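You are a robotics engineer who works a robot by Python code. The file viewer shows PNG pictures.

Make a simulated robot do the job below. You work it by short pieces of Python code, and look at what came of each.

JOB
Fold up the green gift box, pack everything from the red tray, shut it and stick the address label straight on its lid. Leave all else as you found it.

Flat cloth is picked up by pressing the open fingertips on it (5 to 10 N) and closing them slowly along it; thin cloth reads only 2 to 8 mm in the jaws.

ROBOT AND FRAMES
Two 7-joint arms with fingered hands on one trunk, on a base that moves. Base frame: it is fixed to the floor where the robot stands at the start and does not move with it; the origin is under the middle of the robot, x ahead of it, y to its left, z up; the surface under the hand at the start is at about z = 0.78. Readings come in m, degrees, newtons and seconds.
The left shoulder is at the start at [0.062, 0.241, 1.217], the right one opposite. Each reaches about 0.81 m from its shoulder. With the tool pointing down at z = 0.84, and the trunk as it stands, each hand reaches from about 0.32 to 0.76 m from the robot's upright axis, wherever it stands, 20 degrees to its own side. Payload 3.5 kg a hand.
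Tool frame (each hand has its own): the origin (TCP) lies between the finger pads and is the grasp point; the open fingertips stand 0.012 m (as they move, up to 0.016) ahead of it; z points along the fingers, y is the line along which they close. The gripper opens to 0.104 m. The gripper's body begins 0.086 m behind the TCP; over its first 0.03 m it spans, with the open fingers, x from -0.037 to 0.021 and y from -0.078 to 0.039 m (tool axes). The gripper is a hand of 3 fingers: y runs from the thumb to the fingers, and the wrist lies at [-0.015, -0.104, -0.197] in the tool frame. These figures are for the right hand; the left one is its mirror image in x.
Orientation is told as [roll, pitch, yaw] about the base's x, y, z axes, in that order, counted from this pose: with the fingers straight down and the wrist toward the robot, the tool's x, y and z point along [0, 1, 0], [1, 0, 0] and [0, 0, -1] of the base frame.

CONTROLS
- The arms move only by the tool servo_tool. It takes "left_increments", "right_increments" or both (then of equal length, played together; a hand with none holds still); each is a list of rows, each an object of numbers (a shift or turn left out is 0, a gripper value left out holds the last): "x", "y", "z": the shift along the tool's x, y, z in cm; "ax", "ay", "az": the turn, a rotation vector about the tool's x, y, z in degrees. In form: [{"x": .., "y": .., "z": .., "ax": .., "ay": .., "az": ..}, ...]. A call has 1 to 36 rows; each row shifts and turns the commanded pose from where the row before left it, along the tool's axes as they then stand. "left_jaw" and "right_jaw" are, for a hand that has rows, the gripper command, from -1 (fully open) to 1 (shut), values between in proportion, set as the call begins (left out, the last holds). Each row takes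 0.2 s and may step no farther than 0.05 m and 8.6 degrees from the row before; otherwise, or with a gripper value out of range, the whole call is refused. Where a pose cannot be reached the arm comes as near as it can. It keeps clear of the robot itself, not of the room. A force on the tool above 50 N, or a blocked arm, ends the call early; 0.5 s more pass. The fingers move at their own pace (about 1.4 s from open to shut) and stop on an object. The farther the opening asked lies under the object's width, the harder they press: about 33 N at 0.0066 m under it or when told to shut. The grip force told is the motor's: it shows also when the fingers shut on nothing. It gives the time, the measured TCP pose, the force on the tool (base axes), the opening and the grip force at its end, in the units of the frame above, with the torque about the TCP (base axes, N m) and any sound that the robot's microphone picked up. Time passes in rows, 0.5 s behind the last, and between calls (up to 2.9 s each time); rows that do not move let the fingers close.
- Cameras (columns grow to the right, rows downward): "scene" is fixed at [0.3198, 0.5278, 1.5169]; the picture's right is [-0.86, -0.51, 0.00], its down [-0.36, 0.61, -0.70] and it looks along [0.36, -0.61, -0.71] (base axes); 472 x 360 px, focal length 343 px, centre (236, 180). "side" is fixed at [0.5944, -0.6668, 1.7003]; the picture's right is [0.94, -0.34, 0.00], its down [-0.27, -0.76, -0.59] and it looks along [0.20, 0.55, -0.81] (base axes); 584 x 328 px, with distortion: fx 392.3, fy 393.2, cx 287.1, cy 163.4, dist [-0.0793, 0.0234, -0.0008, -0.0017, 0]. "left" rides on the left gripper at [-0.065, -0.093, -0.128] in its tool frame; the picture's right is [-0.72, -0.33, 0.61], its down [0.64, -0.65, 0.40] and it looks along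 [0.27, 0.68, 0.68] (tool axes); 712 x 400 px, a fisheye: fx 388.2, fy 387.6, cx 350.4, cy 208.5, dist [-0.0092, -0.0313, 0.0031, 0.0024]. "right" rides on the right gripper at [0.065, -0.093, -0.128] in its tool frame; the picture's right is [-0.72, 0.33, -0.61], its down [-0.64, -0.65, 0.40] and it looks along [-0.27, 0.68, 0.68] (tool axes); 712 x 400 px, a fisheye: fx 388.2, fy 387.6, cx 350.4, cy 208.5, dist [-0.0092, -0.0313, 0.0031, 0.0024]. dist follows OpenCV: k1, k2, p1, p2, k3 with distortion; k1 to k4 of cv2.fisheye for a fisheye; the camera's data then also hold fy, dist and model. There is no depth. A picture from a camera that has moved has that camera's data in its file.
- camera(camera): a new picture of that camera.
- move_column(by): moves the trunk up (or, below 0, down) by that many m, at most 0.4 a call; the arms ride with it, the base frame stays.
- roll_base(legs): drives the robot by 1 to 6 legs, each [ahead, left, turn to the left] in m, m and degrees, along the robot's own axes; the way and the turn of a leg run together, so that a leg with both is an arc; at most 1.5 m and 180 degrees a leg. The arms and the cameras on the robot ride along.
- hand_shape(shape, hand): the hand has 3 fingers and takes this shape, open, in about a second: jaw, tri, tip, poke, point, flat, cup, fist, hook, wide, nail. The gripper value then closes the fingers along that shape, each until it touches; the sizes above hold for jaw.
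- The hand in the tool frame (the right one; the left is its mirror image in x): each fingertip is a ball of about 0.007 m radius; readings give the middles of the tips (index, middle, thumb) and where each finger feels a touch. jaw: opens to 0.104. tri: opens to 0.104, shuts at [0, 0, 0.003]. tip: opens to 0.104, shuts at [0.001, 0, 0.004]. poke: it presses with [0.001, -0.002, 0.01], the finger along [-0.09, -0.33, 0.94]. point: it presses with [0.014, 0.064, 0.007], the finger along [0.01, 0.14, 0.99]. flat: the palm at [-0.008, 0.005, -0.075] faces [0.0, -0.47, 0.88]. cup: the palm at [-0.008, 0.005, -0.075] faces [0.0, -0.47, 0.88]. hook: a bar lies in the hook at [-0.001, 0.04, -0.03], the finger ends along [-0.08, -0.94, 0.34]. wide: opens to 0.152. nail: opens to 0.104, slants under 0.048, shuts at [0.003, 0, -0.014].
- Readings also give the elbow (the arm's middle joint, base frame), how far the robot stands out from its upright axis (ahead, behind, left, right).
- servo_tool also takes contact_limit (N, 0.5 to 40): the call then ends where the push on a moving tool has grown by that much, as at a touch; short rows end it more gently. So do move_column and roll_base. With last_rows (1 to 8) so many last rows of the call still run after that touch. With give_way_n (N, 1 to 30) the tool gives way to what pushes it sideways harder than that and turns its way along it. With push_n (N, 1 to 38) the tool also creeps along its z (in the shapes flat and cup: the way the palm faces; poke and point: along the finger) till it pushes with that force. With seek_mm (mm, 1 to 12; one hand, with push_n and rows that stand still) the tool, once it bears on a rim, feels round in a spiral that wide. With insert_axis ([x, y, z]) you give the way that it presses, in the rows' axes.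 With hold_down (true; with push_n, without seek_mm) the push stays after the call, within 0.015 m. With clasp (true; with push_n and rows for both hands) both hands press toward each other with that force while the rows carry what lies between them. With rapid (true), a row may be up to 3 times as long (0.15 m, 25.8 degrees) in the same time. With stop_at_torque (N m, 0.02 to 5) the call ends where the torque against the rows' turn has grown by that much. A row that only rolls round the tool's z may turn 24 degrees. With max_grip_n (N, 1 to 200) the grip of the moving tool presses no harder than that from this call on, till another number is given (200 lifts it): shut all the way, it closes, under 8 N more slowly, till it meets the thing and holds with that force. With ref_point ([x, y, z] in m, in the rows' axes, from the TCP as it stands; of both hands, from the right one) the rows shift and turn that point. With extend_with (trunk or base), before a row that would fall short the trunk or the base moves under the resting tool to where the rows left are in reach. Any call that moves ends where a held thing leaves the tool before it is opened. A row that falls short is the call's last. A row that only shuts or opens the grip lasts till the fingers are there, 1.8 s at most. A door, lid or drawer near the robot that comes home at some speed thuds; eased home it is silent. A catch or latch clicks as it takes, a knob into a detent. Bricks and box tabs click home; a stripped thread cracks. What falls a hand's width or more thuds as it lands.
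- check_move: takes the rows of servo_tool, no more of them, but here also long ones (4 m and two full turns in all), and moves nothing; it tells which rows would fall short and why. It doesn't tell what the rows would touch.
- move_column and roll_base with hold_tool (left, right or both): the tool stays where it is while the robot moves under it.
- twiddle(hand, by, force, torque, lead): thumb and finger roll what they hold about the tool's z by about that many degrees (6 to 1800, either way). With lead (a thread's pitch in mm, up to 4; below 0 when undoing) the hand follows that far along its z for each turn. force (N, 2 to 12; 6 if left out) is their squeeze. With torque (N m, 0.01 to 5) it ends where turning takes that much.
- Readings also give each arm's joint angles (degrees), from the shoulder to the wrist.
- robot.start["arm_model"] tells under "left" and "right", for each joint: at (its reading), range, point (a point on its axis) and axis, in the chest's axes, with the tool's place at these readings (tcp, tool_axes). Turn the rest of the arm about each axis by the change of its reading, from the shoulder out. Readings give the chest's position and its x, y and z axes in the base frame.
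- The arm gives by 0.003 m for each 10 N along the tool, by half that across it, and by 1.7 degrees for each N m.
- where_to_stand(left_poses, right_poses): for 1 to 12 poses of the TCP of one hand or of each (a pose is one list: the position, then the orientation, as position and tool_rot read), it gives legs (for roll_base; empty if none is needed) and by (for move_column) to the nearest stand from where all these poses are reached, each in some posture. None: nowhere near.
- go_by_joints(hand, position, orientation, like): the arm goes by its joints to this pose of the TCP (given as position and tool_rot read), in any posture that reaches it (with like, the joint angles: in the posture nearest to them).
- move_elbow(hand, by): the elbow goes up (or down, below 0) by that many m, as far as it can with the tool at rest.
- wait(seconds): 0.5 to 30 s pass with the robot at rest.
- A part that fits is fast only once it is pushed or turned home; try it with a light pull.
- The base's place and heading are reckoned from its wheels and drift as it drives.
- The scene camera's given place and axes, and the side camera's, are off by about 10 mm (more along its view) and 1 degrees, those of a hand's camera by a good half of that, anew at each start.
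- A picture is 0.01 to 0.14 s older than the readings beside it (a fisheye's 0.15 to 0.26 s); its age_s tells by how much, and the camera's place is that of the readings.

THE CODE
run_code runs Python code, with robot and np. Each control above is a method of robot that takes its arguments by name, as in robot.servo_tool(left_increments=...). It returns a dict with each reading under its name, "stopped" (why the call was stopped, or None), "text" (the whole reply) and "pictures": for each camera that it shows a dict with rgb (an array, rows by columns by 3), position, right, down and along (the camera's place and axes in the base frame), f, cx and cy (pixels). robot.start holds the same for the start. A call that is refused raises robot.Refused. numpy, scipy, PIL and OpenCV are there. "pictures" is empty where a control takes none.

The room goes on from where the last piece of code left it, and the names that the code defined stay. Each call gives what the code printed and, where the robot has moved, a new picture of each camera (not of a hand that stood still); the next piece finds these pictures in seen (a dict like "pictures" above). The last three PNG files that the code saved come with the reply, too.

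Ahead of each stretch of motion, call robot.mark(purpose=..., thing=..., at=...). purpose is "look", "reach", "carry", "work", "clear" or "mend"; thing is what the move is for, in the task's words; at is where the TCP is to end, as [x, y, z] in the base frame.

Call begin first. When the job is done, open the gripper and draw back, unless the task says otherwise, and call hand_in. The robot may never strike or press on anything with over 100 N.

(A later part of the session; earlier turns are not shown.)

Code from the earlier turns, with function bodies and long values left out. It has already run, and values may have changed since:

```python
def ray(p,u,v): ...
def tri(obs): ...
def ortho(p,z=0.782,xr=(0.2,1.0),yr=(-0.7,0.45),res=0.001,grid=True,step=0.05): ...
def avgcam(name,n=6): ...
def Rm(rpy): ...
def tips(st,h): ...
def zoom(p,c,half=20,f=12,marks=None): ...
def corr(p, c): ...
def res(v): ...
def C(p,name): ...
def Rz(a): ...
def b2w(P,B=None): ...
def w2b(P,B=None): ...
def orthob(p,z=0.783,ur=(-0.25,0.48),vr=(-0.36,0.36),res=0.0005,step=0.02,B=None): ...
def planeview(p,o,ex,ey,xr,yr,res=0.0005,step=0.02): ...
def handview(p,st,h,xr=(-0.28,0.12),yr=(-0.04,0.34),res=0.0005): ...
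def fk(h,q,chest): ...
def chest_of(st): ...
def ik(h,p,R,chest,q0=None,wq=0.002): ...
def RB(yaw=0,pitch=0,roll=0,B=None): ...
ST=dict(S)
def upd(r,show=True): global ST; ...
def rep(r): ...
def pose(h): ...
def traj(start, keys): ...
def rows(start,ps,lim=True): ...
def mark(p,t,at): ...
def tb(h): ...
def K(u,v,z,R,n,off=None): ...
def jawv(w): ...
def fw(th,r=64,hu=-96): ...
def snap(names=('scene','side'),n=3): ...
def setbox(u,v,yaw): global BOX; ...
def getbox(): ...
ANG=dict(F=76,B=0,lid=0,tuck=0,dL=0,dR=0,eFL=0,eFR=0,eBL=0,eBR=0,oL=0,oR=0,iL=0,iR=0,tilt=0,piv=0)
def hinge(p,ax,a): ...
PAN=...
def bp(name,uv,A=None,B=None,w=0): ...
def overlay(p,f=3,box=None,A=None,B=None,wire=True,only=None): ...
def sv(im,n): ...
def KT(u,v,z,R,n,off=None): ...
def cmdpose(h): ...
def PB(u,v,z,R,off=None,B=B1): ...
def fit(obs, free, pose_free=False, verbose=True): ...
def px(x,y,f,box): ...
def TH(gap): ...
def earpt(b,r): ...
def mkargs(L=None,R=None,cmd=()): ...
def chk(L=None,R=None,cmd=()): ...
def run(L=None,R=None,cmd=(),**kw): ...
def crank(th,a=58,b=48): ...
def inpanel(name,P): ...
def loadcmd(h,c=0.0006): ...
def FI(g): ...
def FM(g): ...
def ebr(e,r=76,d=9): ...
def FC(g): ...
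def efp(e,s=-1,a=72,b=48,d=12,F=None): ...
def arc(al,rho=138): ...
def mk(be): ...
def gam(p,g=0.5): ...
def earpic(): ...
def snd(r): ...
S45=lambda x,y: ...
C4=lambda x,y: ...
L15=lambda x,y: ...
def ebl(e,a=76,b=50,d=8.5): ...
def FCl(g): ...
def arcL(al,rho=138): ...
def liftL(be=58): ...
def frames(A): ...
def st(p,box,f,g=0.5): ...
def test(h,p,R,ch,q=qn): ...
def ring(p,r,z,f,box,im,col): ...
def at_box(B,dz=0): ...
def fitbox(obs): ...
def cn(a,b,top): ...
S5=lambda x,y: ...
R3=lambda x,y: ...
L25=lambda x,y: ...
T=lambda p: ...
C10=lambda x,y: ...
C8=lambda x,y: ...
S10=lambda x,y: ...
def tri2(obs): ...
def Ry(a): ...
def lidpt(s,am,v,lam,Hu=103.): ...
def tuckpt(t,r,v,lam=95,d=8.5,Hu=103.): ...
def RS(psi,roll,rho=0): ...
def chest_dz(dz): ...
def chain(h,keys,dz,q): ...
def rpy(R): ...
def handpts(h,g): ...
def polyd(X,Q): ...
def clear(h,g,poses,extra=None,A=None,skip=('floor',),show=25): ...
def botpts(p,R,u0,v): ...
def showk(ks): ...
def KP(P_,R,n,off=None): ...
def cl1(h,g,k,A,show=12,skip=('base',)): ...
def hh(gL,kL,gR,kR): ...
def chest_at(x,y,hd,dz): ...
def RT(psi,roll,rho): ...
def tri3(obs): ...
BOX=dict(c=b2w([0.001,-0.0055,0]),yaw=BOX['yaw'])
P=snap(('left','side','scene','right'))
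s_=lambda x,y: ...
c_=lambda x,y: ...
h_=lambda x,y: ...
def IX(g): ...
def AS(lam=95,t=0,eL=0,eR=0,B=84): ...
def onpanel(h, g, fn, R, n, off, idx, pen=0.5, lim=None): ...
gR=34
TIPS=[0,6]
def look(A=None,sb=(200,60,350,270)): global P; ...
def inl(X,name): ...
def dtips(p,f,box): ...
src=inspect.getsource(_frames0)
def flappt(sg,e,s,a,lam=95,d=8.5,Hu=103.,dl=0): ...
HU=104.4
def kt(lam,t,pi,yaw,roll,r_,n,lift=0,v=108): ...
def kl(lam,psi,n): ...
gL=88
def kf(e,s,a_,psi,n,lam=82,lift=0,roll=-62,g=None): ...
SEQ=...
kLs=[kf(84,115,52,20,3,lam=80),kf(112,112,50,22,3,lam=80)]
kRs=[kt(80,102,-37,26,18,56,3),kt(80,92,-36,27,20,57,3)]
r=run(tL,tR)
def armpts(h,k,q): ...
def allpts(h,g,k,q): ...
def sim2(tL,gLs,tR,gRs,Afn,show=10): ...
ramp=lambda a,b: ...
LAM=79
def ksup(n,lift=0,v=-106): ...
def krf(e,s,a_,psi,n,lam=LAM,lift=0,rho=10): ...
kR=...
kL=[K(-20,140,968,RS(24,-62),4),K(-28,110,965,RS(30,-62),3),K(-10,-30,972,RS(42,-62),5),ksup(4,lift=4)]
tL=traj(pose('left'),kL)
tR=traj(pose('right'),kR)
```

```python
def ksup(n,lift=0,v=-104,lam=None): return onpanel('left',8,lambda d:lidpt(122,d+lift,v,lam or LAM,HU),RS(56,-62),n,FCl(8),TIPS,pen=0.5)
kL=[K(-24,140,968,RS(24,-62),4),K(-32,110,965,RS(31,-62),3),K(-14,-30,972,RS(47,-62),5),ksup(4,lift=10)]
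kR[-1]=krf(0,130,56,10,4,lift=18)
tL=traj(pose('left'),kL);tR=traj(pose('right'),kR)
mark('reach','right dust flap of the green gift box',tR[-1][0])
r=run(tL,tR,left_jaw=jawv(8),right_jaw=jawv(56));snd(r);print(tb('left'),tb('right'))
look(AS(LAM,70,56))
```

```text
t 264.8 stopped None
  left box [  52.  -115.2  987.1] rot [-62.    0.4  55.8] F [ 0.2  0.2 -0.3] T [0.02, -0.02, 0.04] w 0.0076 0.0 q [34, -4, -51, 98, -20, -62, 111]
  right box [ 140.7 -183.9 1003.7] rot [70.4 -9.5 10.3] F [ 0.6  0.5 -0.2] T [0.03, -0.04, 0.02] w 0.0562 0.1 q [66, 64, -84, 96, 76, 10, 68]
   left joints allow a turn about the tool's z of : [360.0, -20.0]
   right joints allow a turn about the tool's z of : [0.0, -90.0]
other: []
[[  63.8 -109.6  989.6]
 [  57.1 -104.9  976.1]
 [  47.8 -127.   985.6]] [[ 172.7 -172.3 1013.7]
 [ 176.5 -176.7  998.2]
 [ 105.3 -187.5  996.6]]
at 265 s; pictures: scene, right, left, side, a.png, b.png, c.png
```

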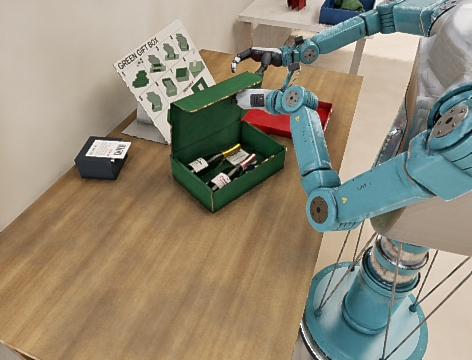

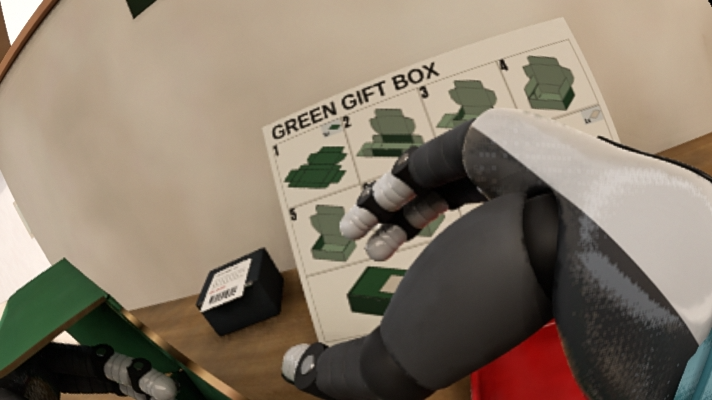

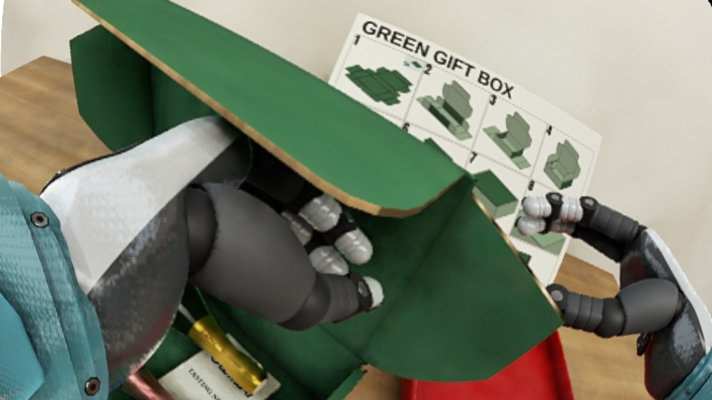

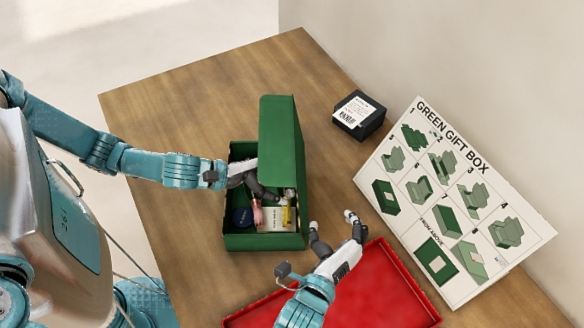

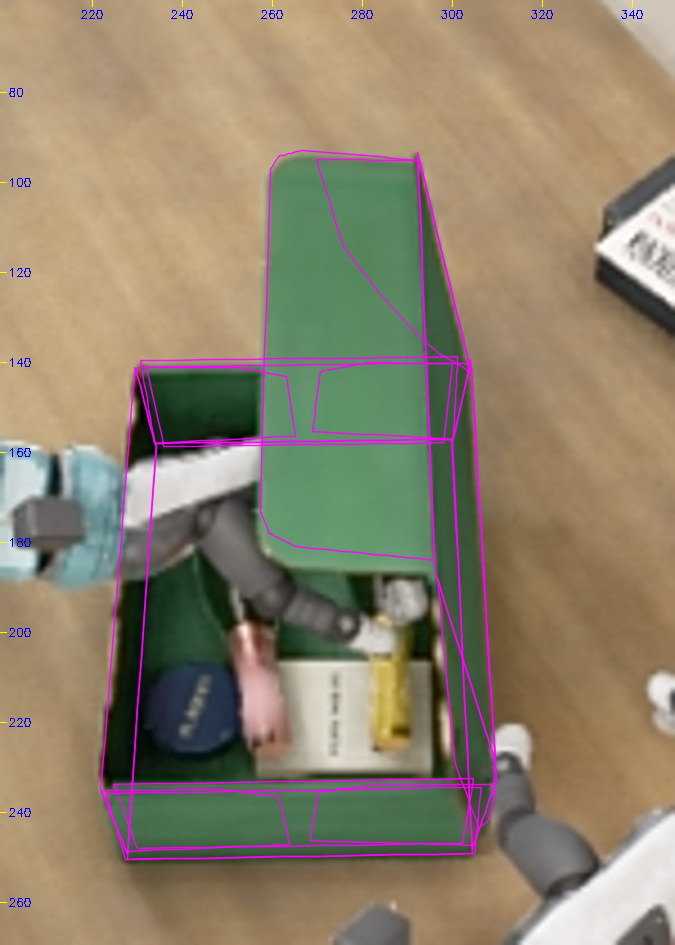

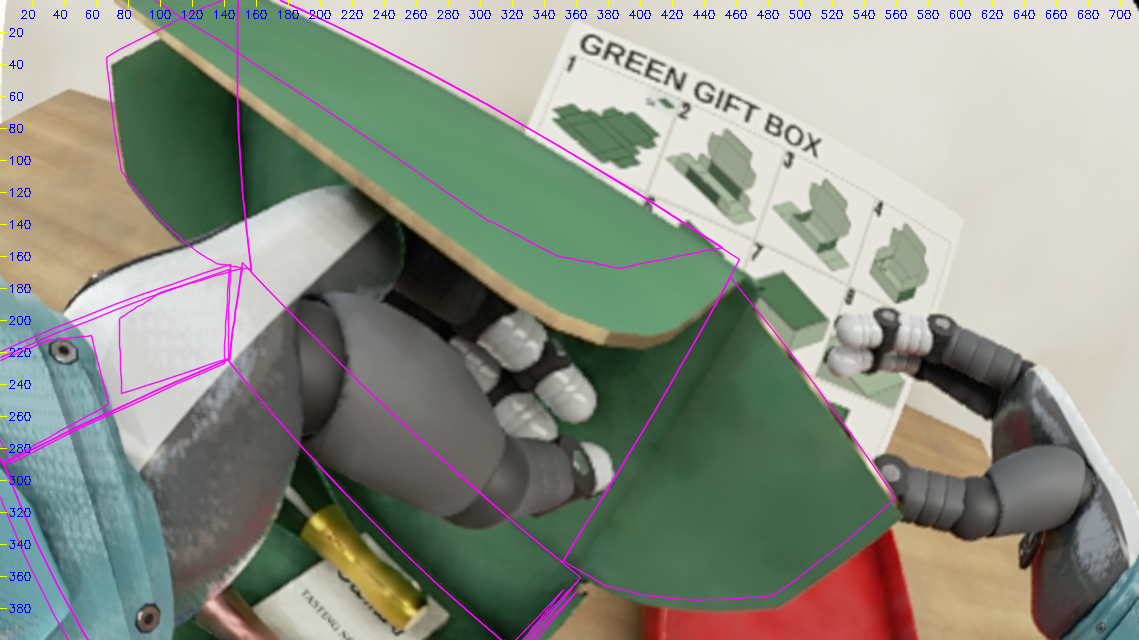

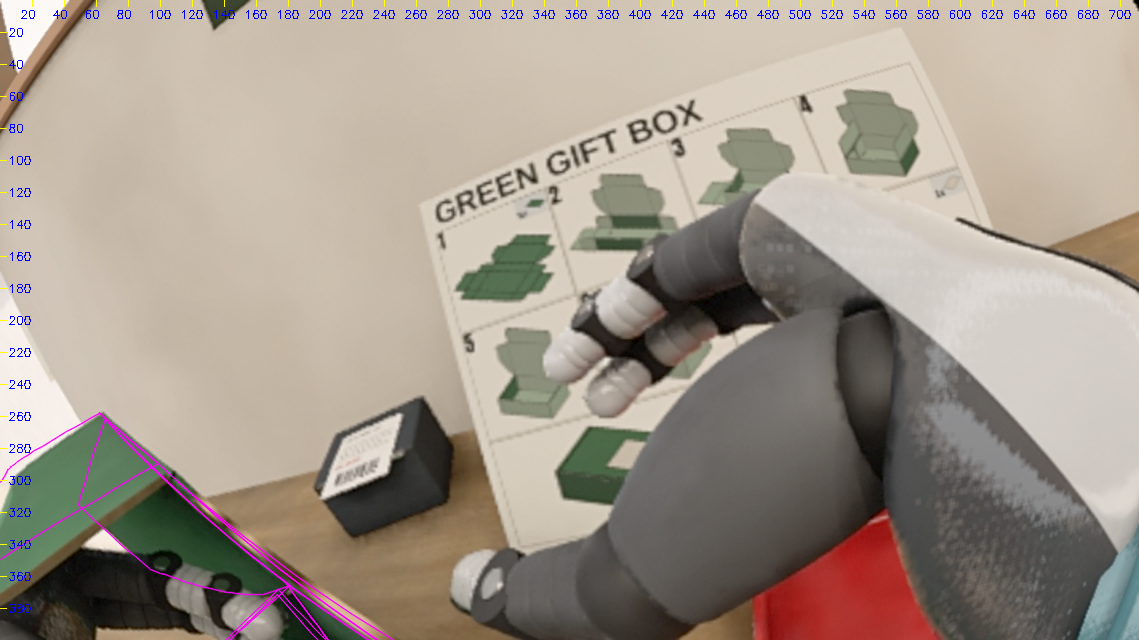

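```python
BOX=dict(c=b2w([0,-0.003,0]),yaw=BOX['yaw']);HW=132.5
exec(src.replace('def frames','def _frames0').replace('s*133','s*132.5'))
PAN['lid']=[(181,-HW),(369,-HW),(369,HW),(181,HW)];PAN['tuck']=[(369,-127),(430,-125),(442,-119),(446,-108),(446,108),(442,119),(430,125),(369,127)]
PAN['dL']=[(183,HW),(190,155),(205,170),(230,188),(264,206),(336,206),(363,HW)];PAN['dR']=[(a,-b) for a,b in PAN['dL']]
def flappt(sg,e,s,a,lam=95,d=8.5,Hu=103.,dl=0):
    t=np.radians(e);return lidpt(s,a*np.sin(t)-d*np.cos(t)+dl,sg*(HW+a*np.cos(t)+d*np.sin(t)),lam,Hu)
kR=[krf(0,128,57,12,3,lift=3),krf(35,128,56,16,4),krf(68,128,54,18,3)]
kL=[ksup(3,lift=-3,v=-106),ksup(4,lift=-4,v=-106),ksup(3,lift=-3,v=-106)]
tL=traj(pose('left'),kL);tR=traj(pose('right'),kR)
sim2(tL[2::3],lambda i:8,tR[2::3],lambda i:56,lambda i:AS(LAM,79,60,[0,27,58][i]),6)
if chk(tL,tR):
    mark('work','right dust flap of the green gift box',tR[-1][0])
    r=run(tL,tR);snd(r);print(tb('left'),tb('right'))
    look(AS(LAM,79,60,66))
```

```text
0 [  64 -114  988] [('lid', [(0, -3), (1, -1), (2, 2)]), ('tuck', [(18, 0), (19, 1), (5, 4)])] [ 125 -185 1002] [('dR', [(13, 1), (12, 2), (14, 2)])] hh 57 [12, 12] 
1 [  65 -114  989] [('lid', [(0, -4), (1, -2), (2, 1)]), ('tuck', [(18, 0), (19, 1), (5, 4)])] [  98 -180  996] [('dR', [(12, 0), (13, 5)])] hh 46 [12, 12] 
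2 [  64 -114  989] [('lid', [(0, -3), (1, -1), (2, 1)]), ('tuck', [(18, 0), (19, 1), (5, 4)])] [  72 -159  991] [('dR', [(12, -2)])] hh 29 [13, 12] 
check: every row is in reach
t 267.3 stopped None
  left box [  63.9 -112.5  988.5] rot [-62.   0.  56.] F [-1.6 -1.9 -0.1] T [-0.02, -0.04, -0.03] w 0.0083 0.1 q [42, -1, -58, 95, -17, -64, 121]
  right box [  66.8 -152.3  992.8] rot [68.8 -9.5 18.3] F [ 1.1 -2.2  0. ] T [-0.03, -0.01, 0.09] w 0.0588 0.2 q [57, 64, -77, 106, 84, 7, 53]
   left_touch : [[-0.011, 0.0134, 0.0107], None, None]
   right_touch : [None, None, [0.0036, -0.0453, 0.0113]]
   left joints allow a turn about the tool's z of : [360.0, -50.0]
   right joints allow a turn about the tool's z of : [0.0, 0.0]
other: []
[[  76.5 -105.6  991.8]
 [  69.  -102.2  977.5]
 [  59.8 -124.4  986.9]] [[  96.9 -136.2 1002.7]
 [ 101.4 -140.5  987.2]
 [  28.9 -162.2  985. ]]
at 267 s; pictures: scene, right, left, side, a.png, b.png, c.png
```

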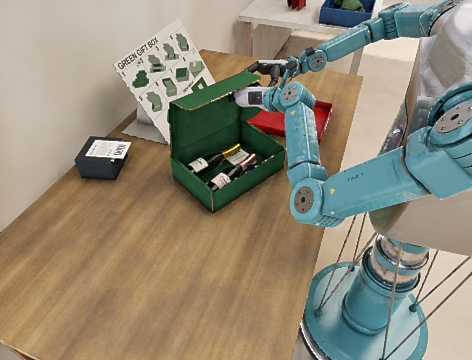

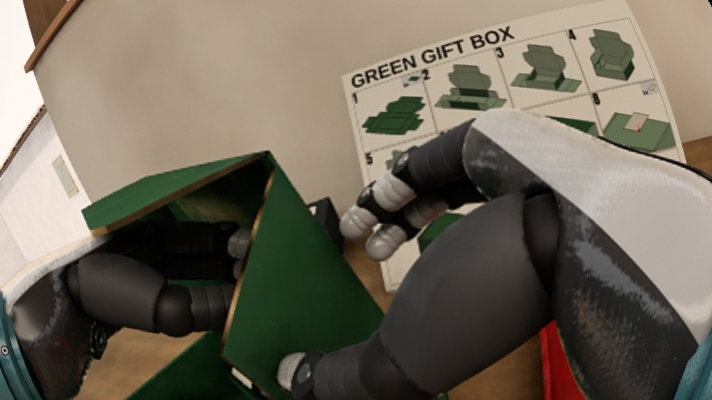

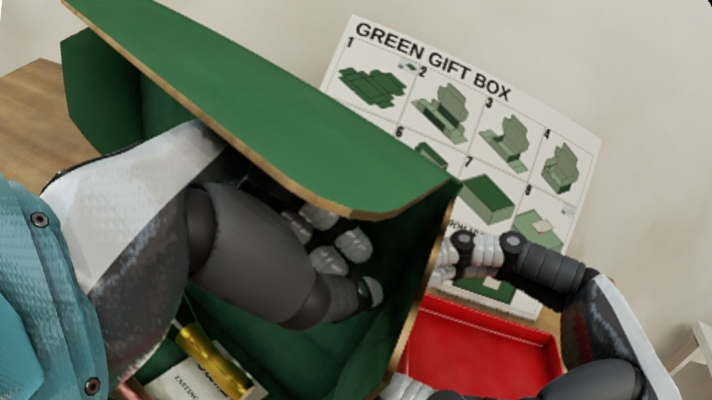

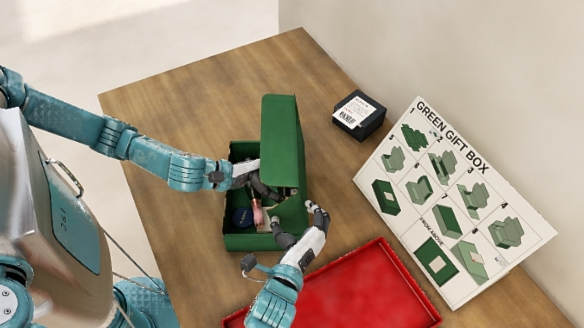

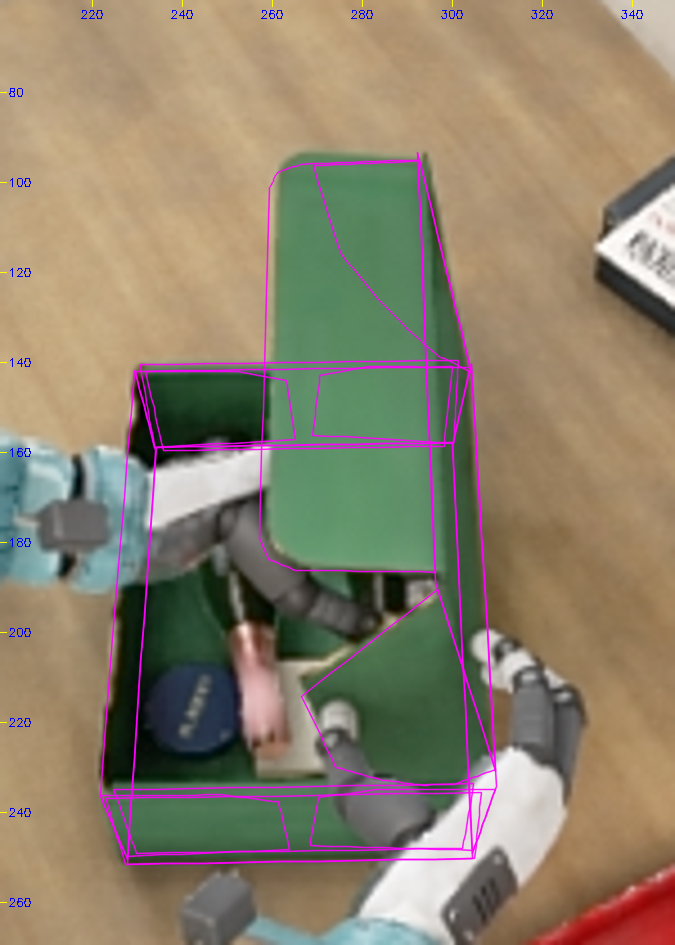

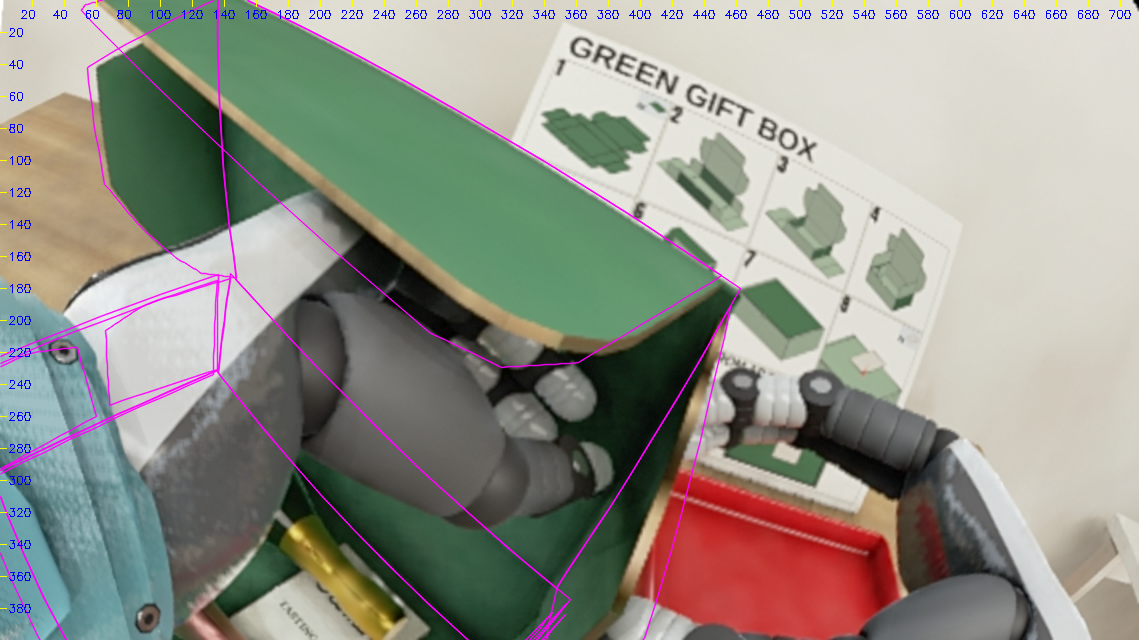

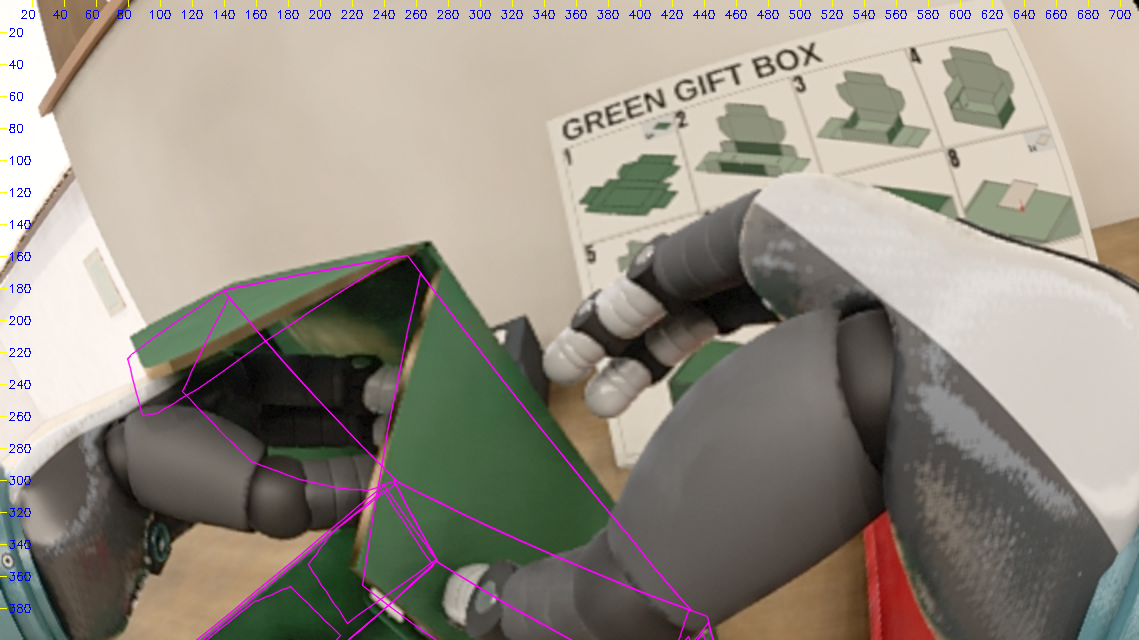

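```python
LAM=81
def klf(e,lam,psi,n,lift=0,s=126,a_=56,rho=10): return onpanel('left',8,lambda d:flappt(1,e,s,a_,lam,d+lift,HU),RS(psi,-62,rho),n,TH(8),[0,6,12],pen=1)
kL=[K(15,-60,975,RS(50,-62),3),K(-32,60,970,RS(34,-62),4),K(-30,180,975,RS(22,-62,4),4),klf(60,81,16,4,lift=14)]
tL=traj(pose('left'),kL)
sim2(tL,lambda i:8,[pose('right')],lambda i:56,lambda i:AS(81,76,61,69),12)
kL2=[klf(66,81,14,2),klf(101,80,10,4),klf(101,60,10,4,rho=22),klf(99,40,10,5,rho=34)]
kR2=[krf(72,124,56,18,2,lam=81),krf(101,124,54,20,4,lam=80),krf(101,124,54,20,4,lam=60,rho=25),krf(99,124,54,20,5,lam=40,rho=41)]
tL2=traj(tL[-1],kL2);tR2=traj(pose('right'),kR2)
ii=[5,9,14];sim2([tL2[i] for i in ii],lambda i:8,[tR2[i] for i in ii],lambda i:56,lambda i:AS([80,60,40][i],76,101,101),14)
rr=robot.check_move(**mkargs(tL+tL2,[pose('right')]*len(tL)+tR2));print(rr['text']);print(w2b(ST['right_elbow'])*1000,w2b(ST['left_elbow'])*1000)
```

```text
0 [  51 -102  984] [] [  67 -152  993] [('lid', [(0, 6), (6, 9)]), ('dR', [(12, -2), (0, 6), (6, 9)])] hh 33 [13, 12] 
1 [ 32 -82 979] [] [  67 -152  993] [('lid', [(0, 6), (6, 9)]), ('dR', [(12, -2), (0, 6), (6, 9)])] hh 53 [12, 12] 
2 [ 15 -60 975] [] [  67 -152  993] [('lid', [(0, 6), (6, 9)]), ('dR', [(12, -2), (0, 6), (6, 9)])] hh 79 [12, 12] 
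3 [  0 -35 973] [] [  67 -152  993] [('lid', [(0, 6), (6, 9)]), ('dR', [(12, -2), (0, 6), (6, 9)])] hh 108 [12, 12] 
4 [-15  -4 971] [] [  67 -152  993] [('lid', [(0, 6), (6, 9)]), ('dR', [(12, -2), (0, 6), (6, 9)])] hh 142 [12, 12] 
5 [-27  28 970] [] [  67 -152  993] [('lid', [(0, 6), (6, 9)]), ('dR', [(12, -2), (0, 6), (6, 9)])] hh 178 [12, 12] 
6 [-32  60 970] [] [  67 -152  993] [('lid', [(0, 6), (6, 9)]), ('dR', [(12, -2), (0, 6), (6, 9)])] hh 209 [12, 12] 
7 [-32  95 970] [] [  67 -152  993] [('lid', [(0, 6), (6, 9)]), ('dR', [(12, -2), (0, 6), (6, 9)])] hh 243 [12, 12] 
8 [-31 134 972] [] [  67 -152  993] [('lid', [(0, 6), (6, 9)]), ('dR', [(12, -2), (0, 6), (6, 9)])] hh 281 [0, 0] 
9 [-31 165 973] [] [  67 -152  993] [('lid', [(0, 6), (6, 9)]), ('dR', [(12, -2), (0, 6), (6, 9)])] hh 309 [0, 0] 
10 [-30 180 975] [] [  67 -152  993] [('lid', [(0, 6), (6, 9)]), ('dR', [(12, -2), (0, 6), (6, 9)])] hh 322 [0, 0] 
11 [-18 182 978] [] [  67 -152  993] [('lid', [(0, 6), (6, 9)]), ('dR', [(12, -2), (0, 6), (6, 9)])] hh 319 [0, 0] 
12 [  9 184 982] [('dL', [(0, 5)])] [  67 -152  993] [('lid', [(0, 6), (6, 9)]), ('dR', [(12, -2), (0, 6), (6, 9)])] hh 313 [0, 0] 
13 [ 38 185 986] [('dL', [(12, 4), (13, 10)])] [  67 -152  993] [('lid', [(0, 6), (6, 9)]), ('dR', [(12, -2), (0, 6), (6, 9)])] hh 308 [0, 0] 
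14 [ 57 185 988] [] [  67 -152  993] [('lid', [(0, 6), (6, 9)]), ('dR', [(12, -2), (0, 6), (6, 9)])] hh 305 [12, 0] 
0 [ 36 137 984] [('dL', [(0, -1), (12, 2), (6, 7)])] [  62 -121  986] [('lid', [(0, 1), (6, 3), (1, 12)]), ('dR', [(12, 0), (13, 11)])] hh 228 [0, 0] 
1 [  1 137 952] [('dL', [(0, -1), (12, 2), (6, 8)])] [  25 -121  962] [('lid', [(0, 1), (6, 2), (1, 12)]), ('dR', [(12, 0), (13, 11)])] hh 228 [0, 0] 
2 [-21 139 911] [('dL', [(0, 0), (12, 4), (6, 9)])] [  -1 -123  927] [('lid', [(6, 0), (0, 1), (7, 11)]), ('dR', [(12, 2), (13, 13)])] hh 231 [0, 0] 
every row is in reach
left fingertips at the last pose, as now bent (base frame): [[0.764, -0.009, 0.922], [0.773, -0.004, 0.908], [0.748, -0.004, 0.904]]
right fingertips at the last pose, as now bent (base frame): [[0.718, -0.247, 0.95], [0.728, -0.255, 0.939], [0.663, -0.258, 0.9]]
[ -97.17146039 -604.84252272 1126.8       ] [-360.19784943   58.85662499  980.5       ]
at 267 s; pictures: scene, side
```

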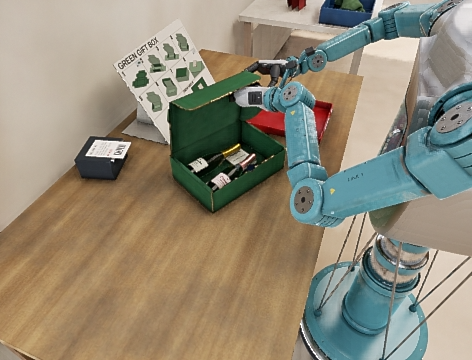

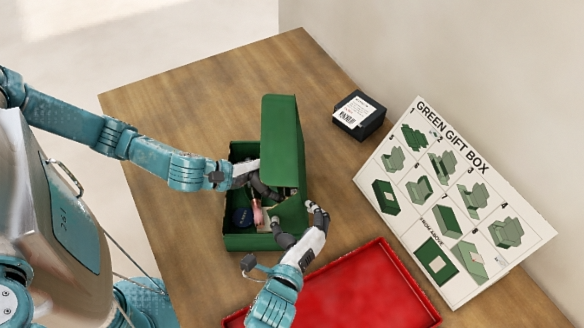

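```python
kL=[K(15,-60,975,RS(50,-62),3),K(-36,60,970,RS(34,-62),4),K(-30,190,975,RS(22,-62,4),4),klf(60,78,16,4,lift=17,a_=60)]
tL=traj(pose('left'),kL)
mark('reach','left dust flap of the green gift box',tL[-1][0])
r=run(tL,None);snd(r);print(tb('left'),tb('right'))
look(AS(78,76,60,66))
```

```text
t 271.1 stopped None
  left box [ 46.7 190.2 984.8] rot [-64.5  -9.5  16. ] F [-3.1  2.   0.5] T [-0.01, 0.02, -0.05] w 0.0083 0.0 q [88, 25, -125, 36, 34, 51, 131]
  right box [  66.8 -152.1  992.6] rot [68.8 -9.6 18.2] F [ 2.2 -1.6 -0.2] T [-0.02, 0.01, 0.05] w 0.0547 0.1 q [57, 65, -76, 106, 85, 7, 52]
   left_touch : [None, None, [-0.0035, -0.0176, 0.0122]]
   right_touch : [[0.0087, 0.0302, 0.0086], None, [0.0042, -0.0375, 0.0102]]
   left joints allow a turn about the tool's z of : [10.0, -30.0]
other: []
[[ 57.6 187.3 990.1]
 [ 58.9 194.8 975.8]
 [ 34.7 183.8 979.2]] [[  96.9 -136.1 1002.5]
 [ 101.3 -140.4  987.1]
 [  33.3 -161.1  987.1]]
at 271 s; pictures: scene, right, left, side, a.png, b.png, c.png
```

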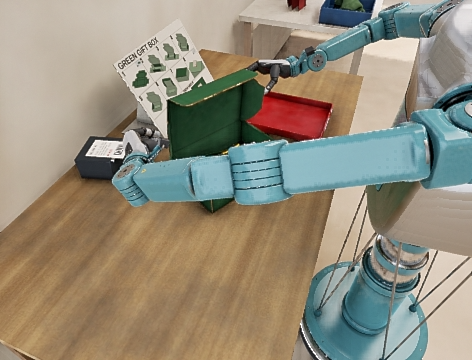

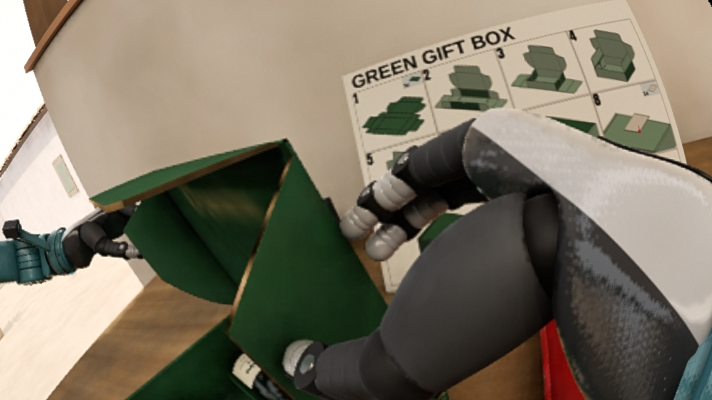

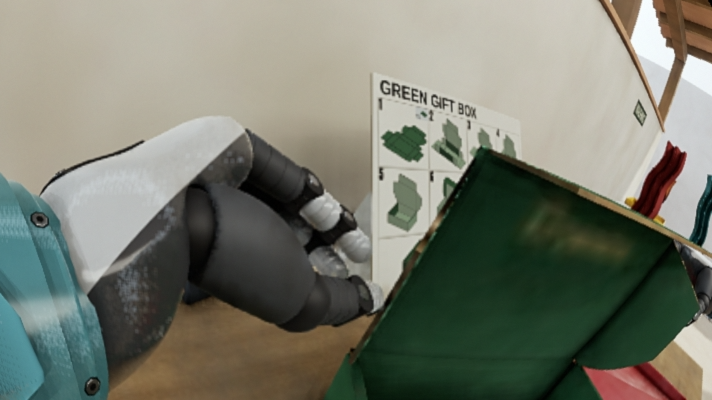

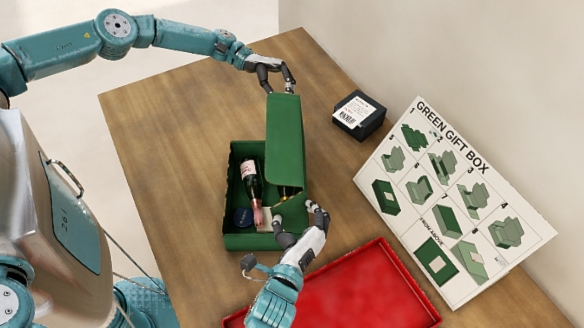

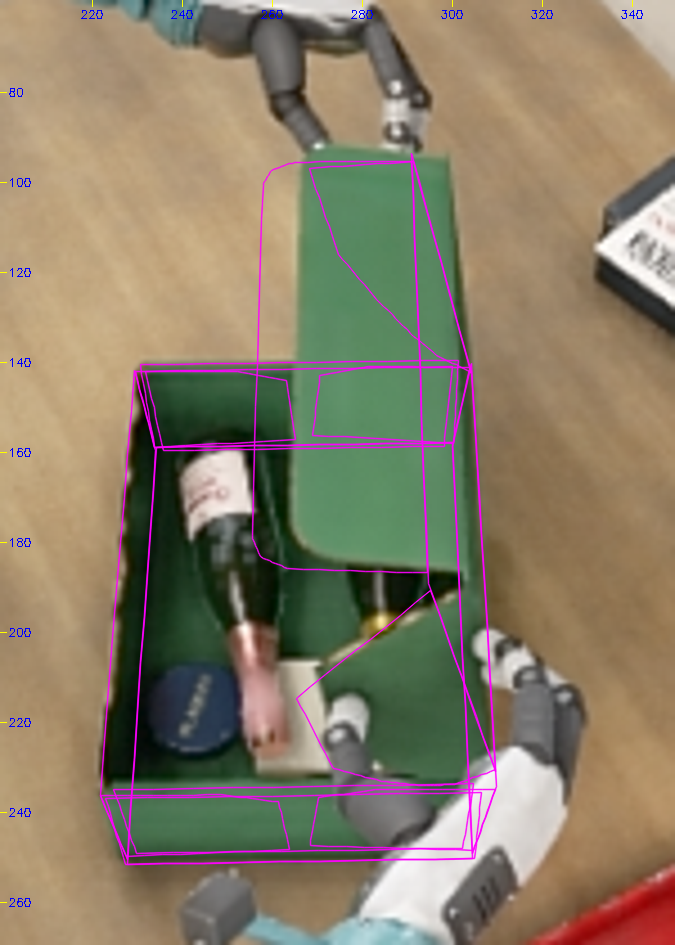

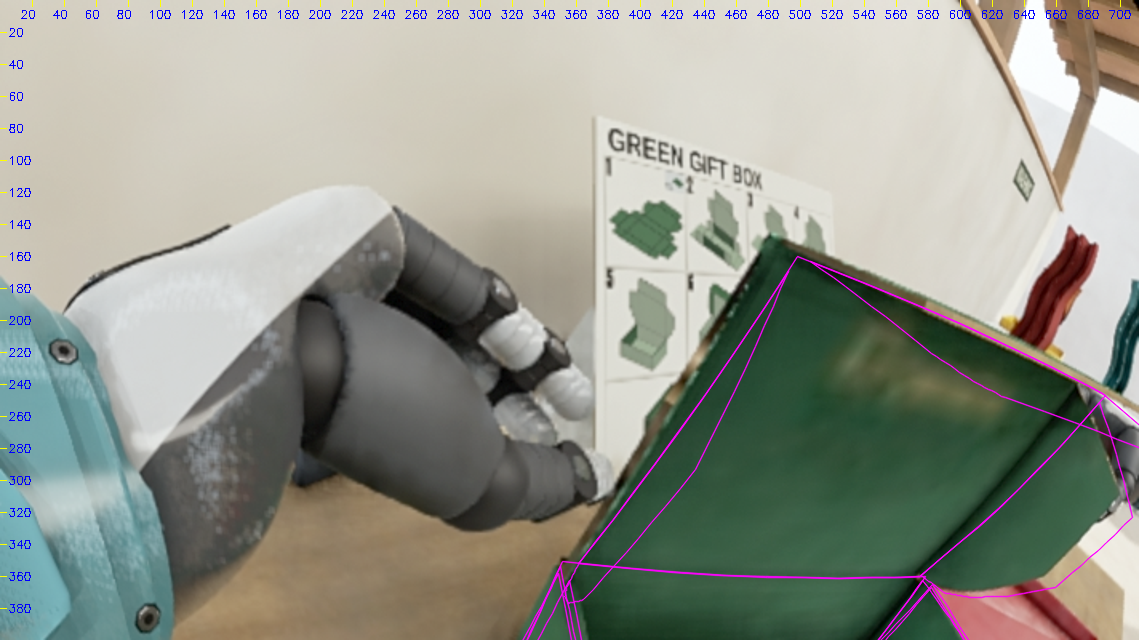

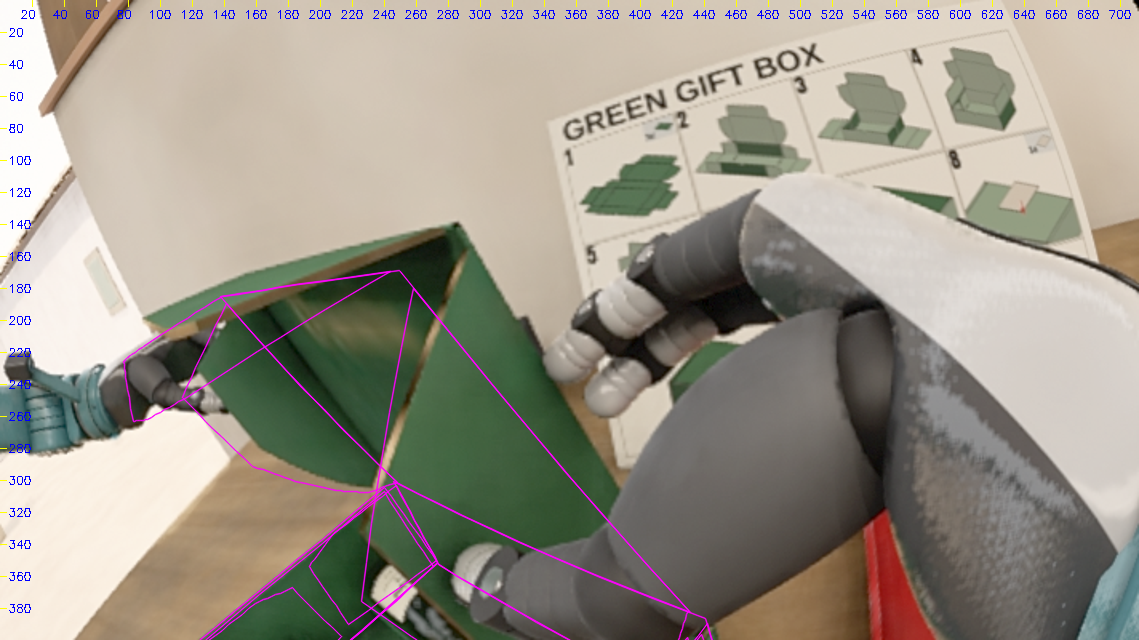

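```python
a_=lambda x,y:px(x,y,4.5,(200,60))
ANG.update(AS(84,76,55,66))
obs=[(P['side'],'lid',(369,HW),a_(449,156)),(P['side'],'lid',(369,-HW),a_(466,574)),(P['side'],'dR',(336,-206),a_(322,667)),(P['right'],'lid',(369,-HW),h_(462,225)),(P['right'],'dR',(336,-206),h_(369,525)),(P['right'],'dL',(336,206),h_(200,346)),(P['right'],'dL',(264,206),h_(259,447)),(P['right'],'tuck',(442,-119),h_(178,335)),(P['right'],'tuck',(442,119),h_(146,317)),(P['left'],'lid',(369,HW),h_(768,237))]
fit(obs,['lid','tuck','dL','dR']);print('lam',180-ANG['B']-ANG['lid'])
print((w2b(bp('dL',[(336,206),(264,206)]))*1000).round(1))
sv(overlay(gam(P['left'],0.6),1.6),'b');sv(overlay(gam(P['right'],0.6),1.6),'c')
```

```text
{'lid': 12.0, 'tuck': 75.0, 'dL': 44.2, 'dR': 71.2} [ 181.1 -145.4  -27.1] res [-0.1, -1.7, 1.5, 1.0, 0.3, 1.7, -7.2, -0.3, -0.4, -0.2, 1.0, 9.3, 0.9, -7.0, 4.9, -2.7, -1.0, 2.5, 4.2, -6.3]
lam 84.0
[[  37.7  185.2 1016.3]
 [  45.2  185.2  944.7]]
at 271 s; pictures: b.png, c.png
```

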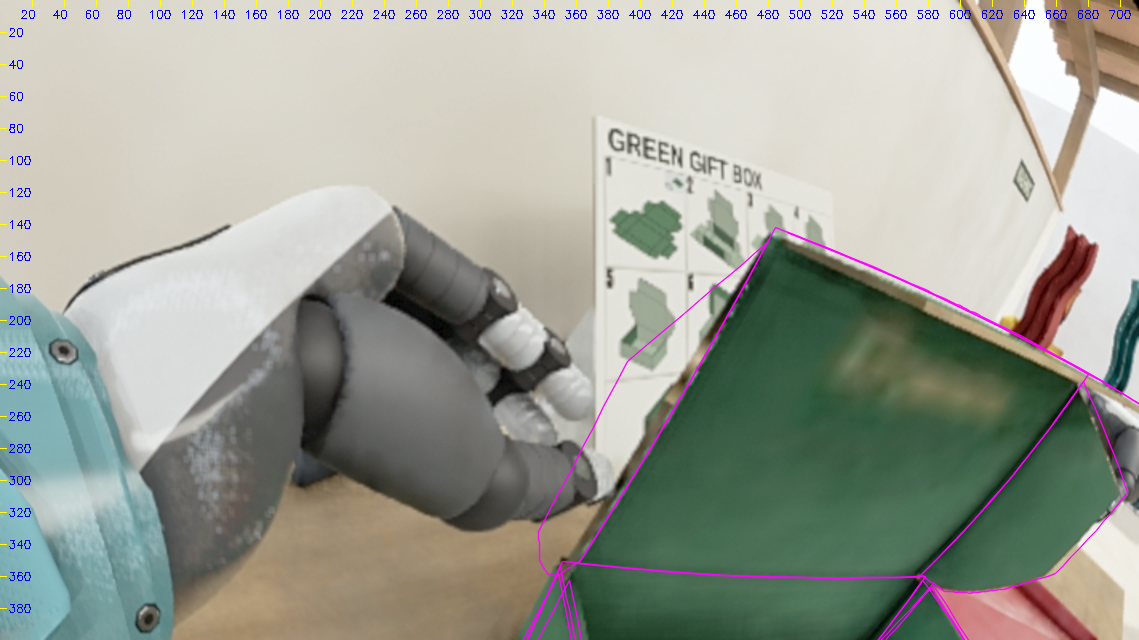

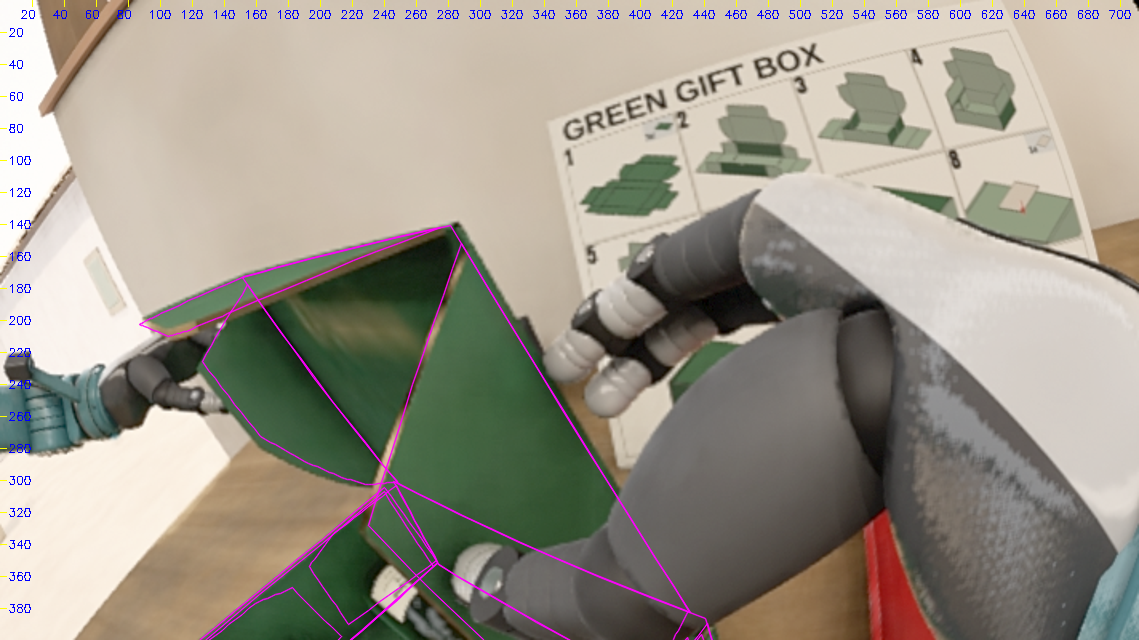

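```python
r=upd(robot.check_move(**mkargs([pose('left')],None)),show=False) if False else None
kL2=[klf(55,82,16,2,lift=11,a_=70),klf(57,81,16,2,lift=2,a_=57),klf(80,80,15,3,a_=55),klf(102,80,14,3,a_=54)]
kR2=[krf(71,124,58,18,2,lam=81.5),krf(71,124,57,18,2,lam=81),krf(86,124,55,19,3,lam=80),krf(102,124,53,20,3,lam=80)]
tL=traj(pose('left'),kL2);tR=traj(pose('right'),kR2)
print([(w2b(p)*1000).round().astype(int).tolist() for p,R in tL]);print([(w2b(p)*1000).round().astype(int).tolist() for p,R in tR])
if chk(tL,tR):
    mark('work','dust flaps of the green gift box',tL[-1][0])
    r=run(tL,tR);snd(r);print(tb('left'),tb('right'))
    look(AS(80,75,101,101))
```

```text
[[48, 193, 987], [50, 194, 988], [52, 188, 988], [52, 178, 988], [49, 170, 987], [44, 162, 985], [40, 155, 985], [39, 148, 985], [38, 140, 984], [38, 136, 984]]
[[68, -152, 990], [68, -151, 988], [68, -151, 988], [68, -151, 988], [67, -148, 987], [64, -142, 987], [63, -136, 986], [63, -130, 986], [63, -124, 986], [63, -121, 986]]
check: every row is in reach
t 273.6 stopped None
  left box [ 39.3 136.8 987.3] rot [-64.7  -9.9  14.6] F [-0.2  1.9 -1.3] T [0.02, 0.0, 0.03] w 0.0079 0.0 q [91, 31, -121, 56, 34, 38, 123]
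  right box [  62.1 -121.2  985.2] rot [68.6 -9.1 20.2] F [-0.1 -4.   0.1] T [0.04, 0.0, 0.07] w 0.0402 0.1 q [56, 59, -74, 103, 93, 3, 42]
   left_touch : [[-0.01, 0.0123, 0.0115], None, None]
   right_touch : [None, None, [0.0005, -0.0251, 0.008]]
   left joints allow a turn about the tool's z of : [20.0, -40.0]
   right joints allow a turn about the tool's z of : [0.0, 0.0]
other: []
[[ 50.2 133.7 992.7]
 [ 51.7 141.1 978.4]
 [ 28.9 131.  984.3]] [[  85.9 -106.4  993.6]
 [  88.2 -111.7  978. ]
 [  34.7 -128.2  979.2]]
at 274 s; pictures: scene, right, left, side, a.png, b.png, c.png
```

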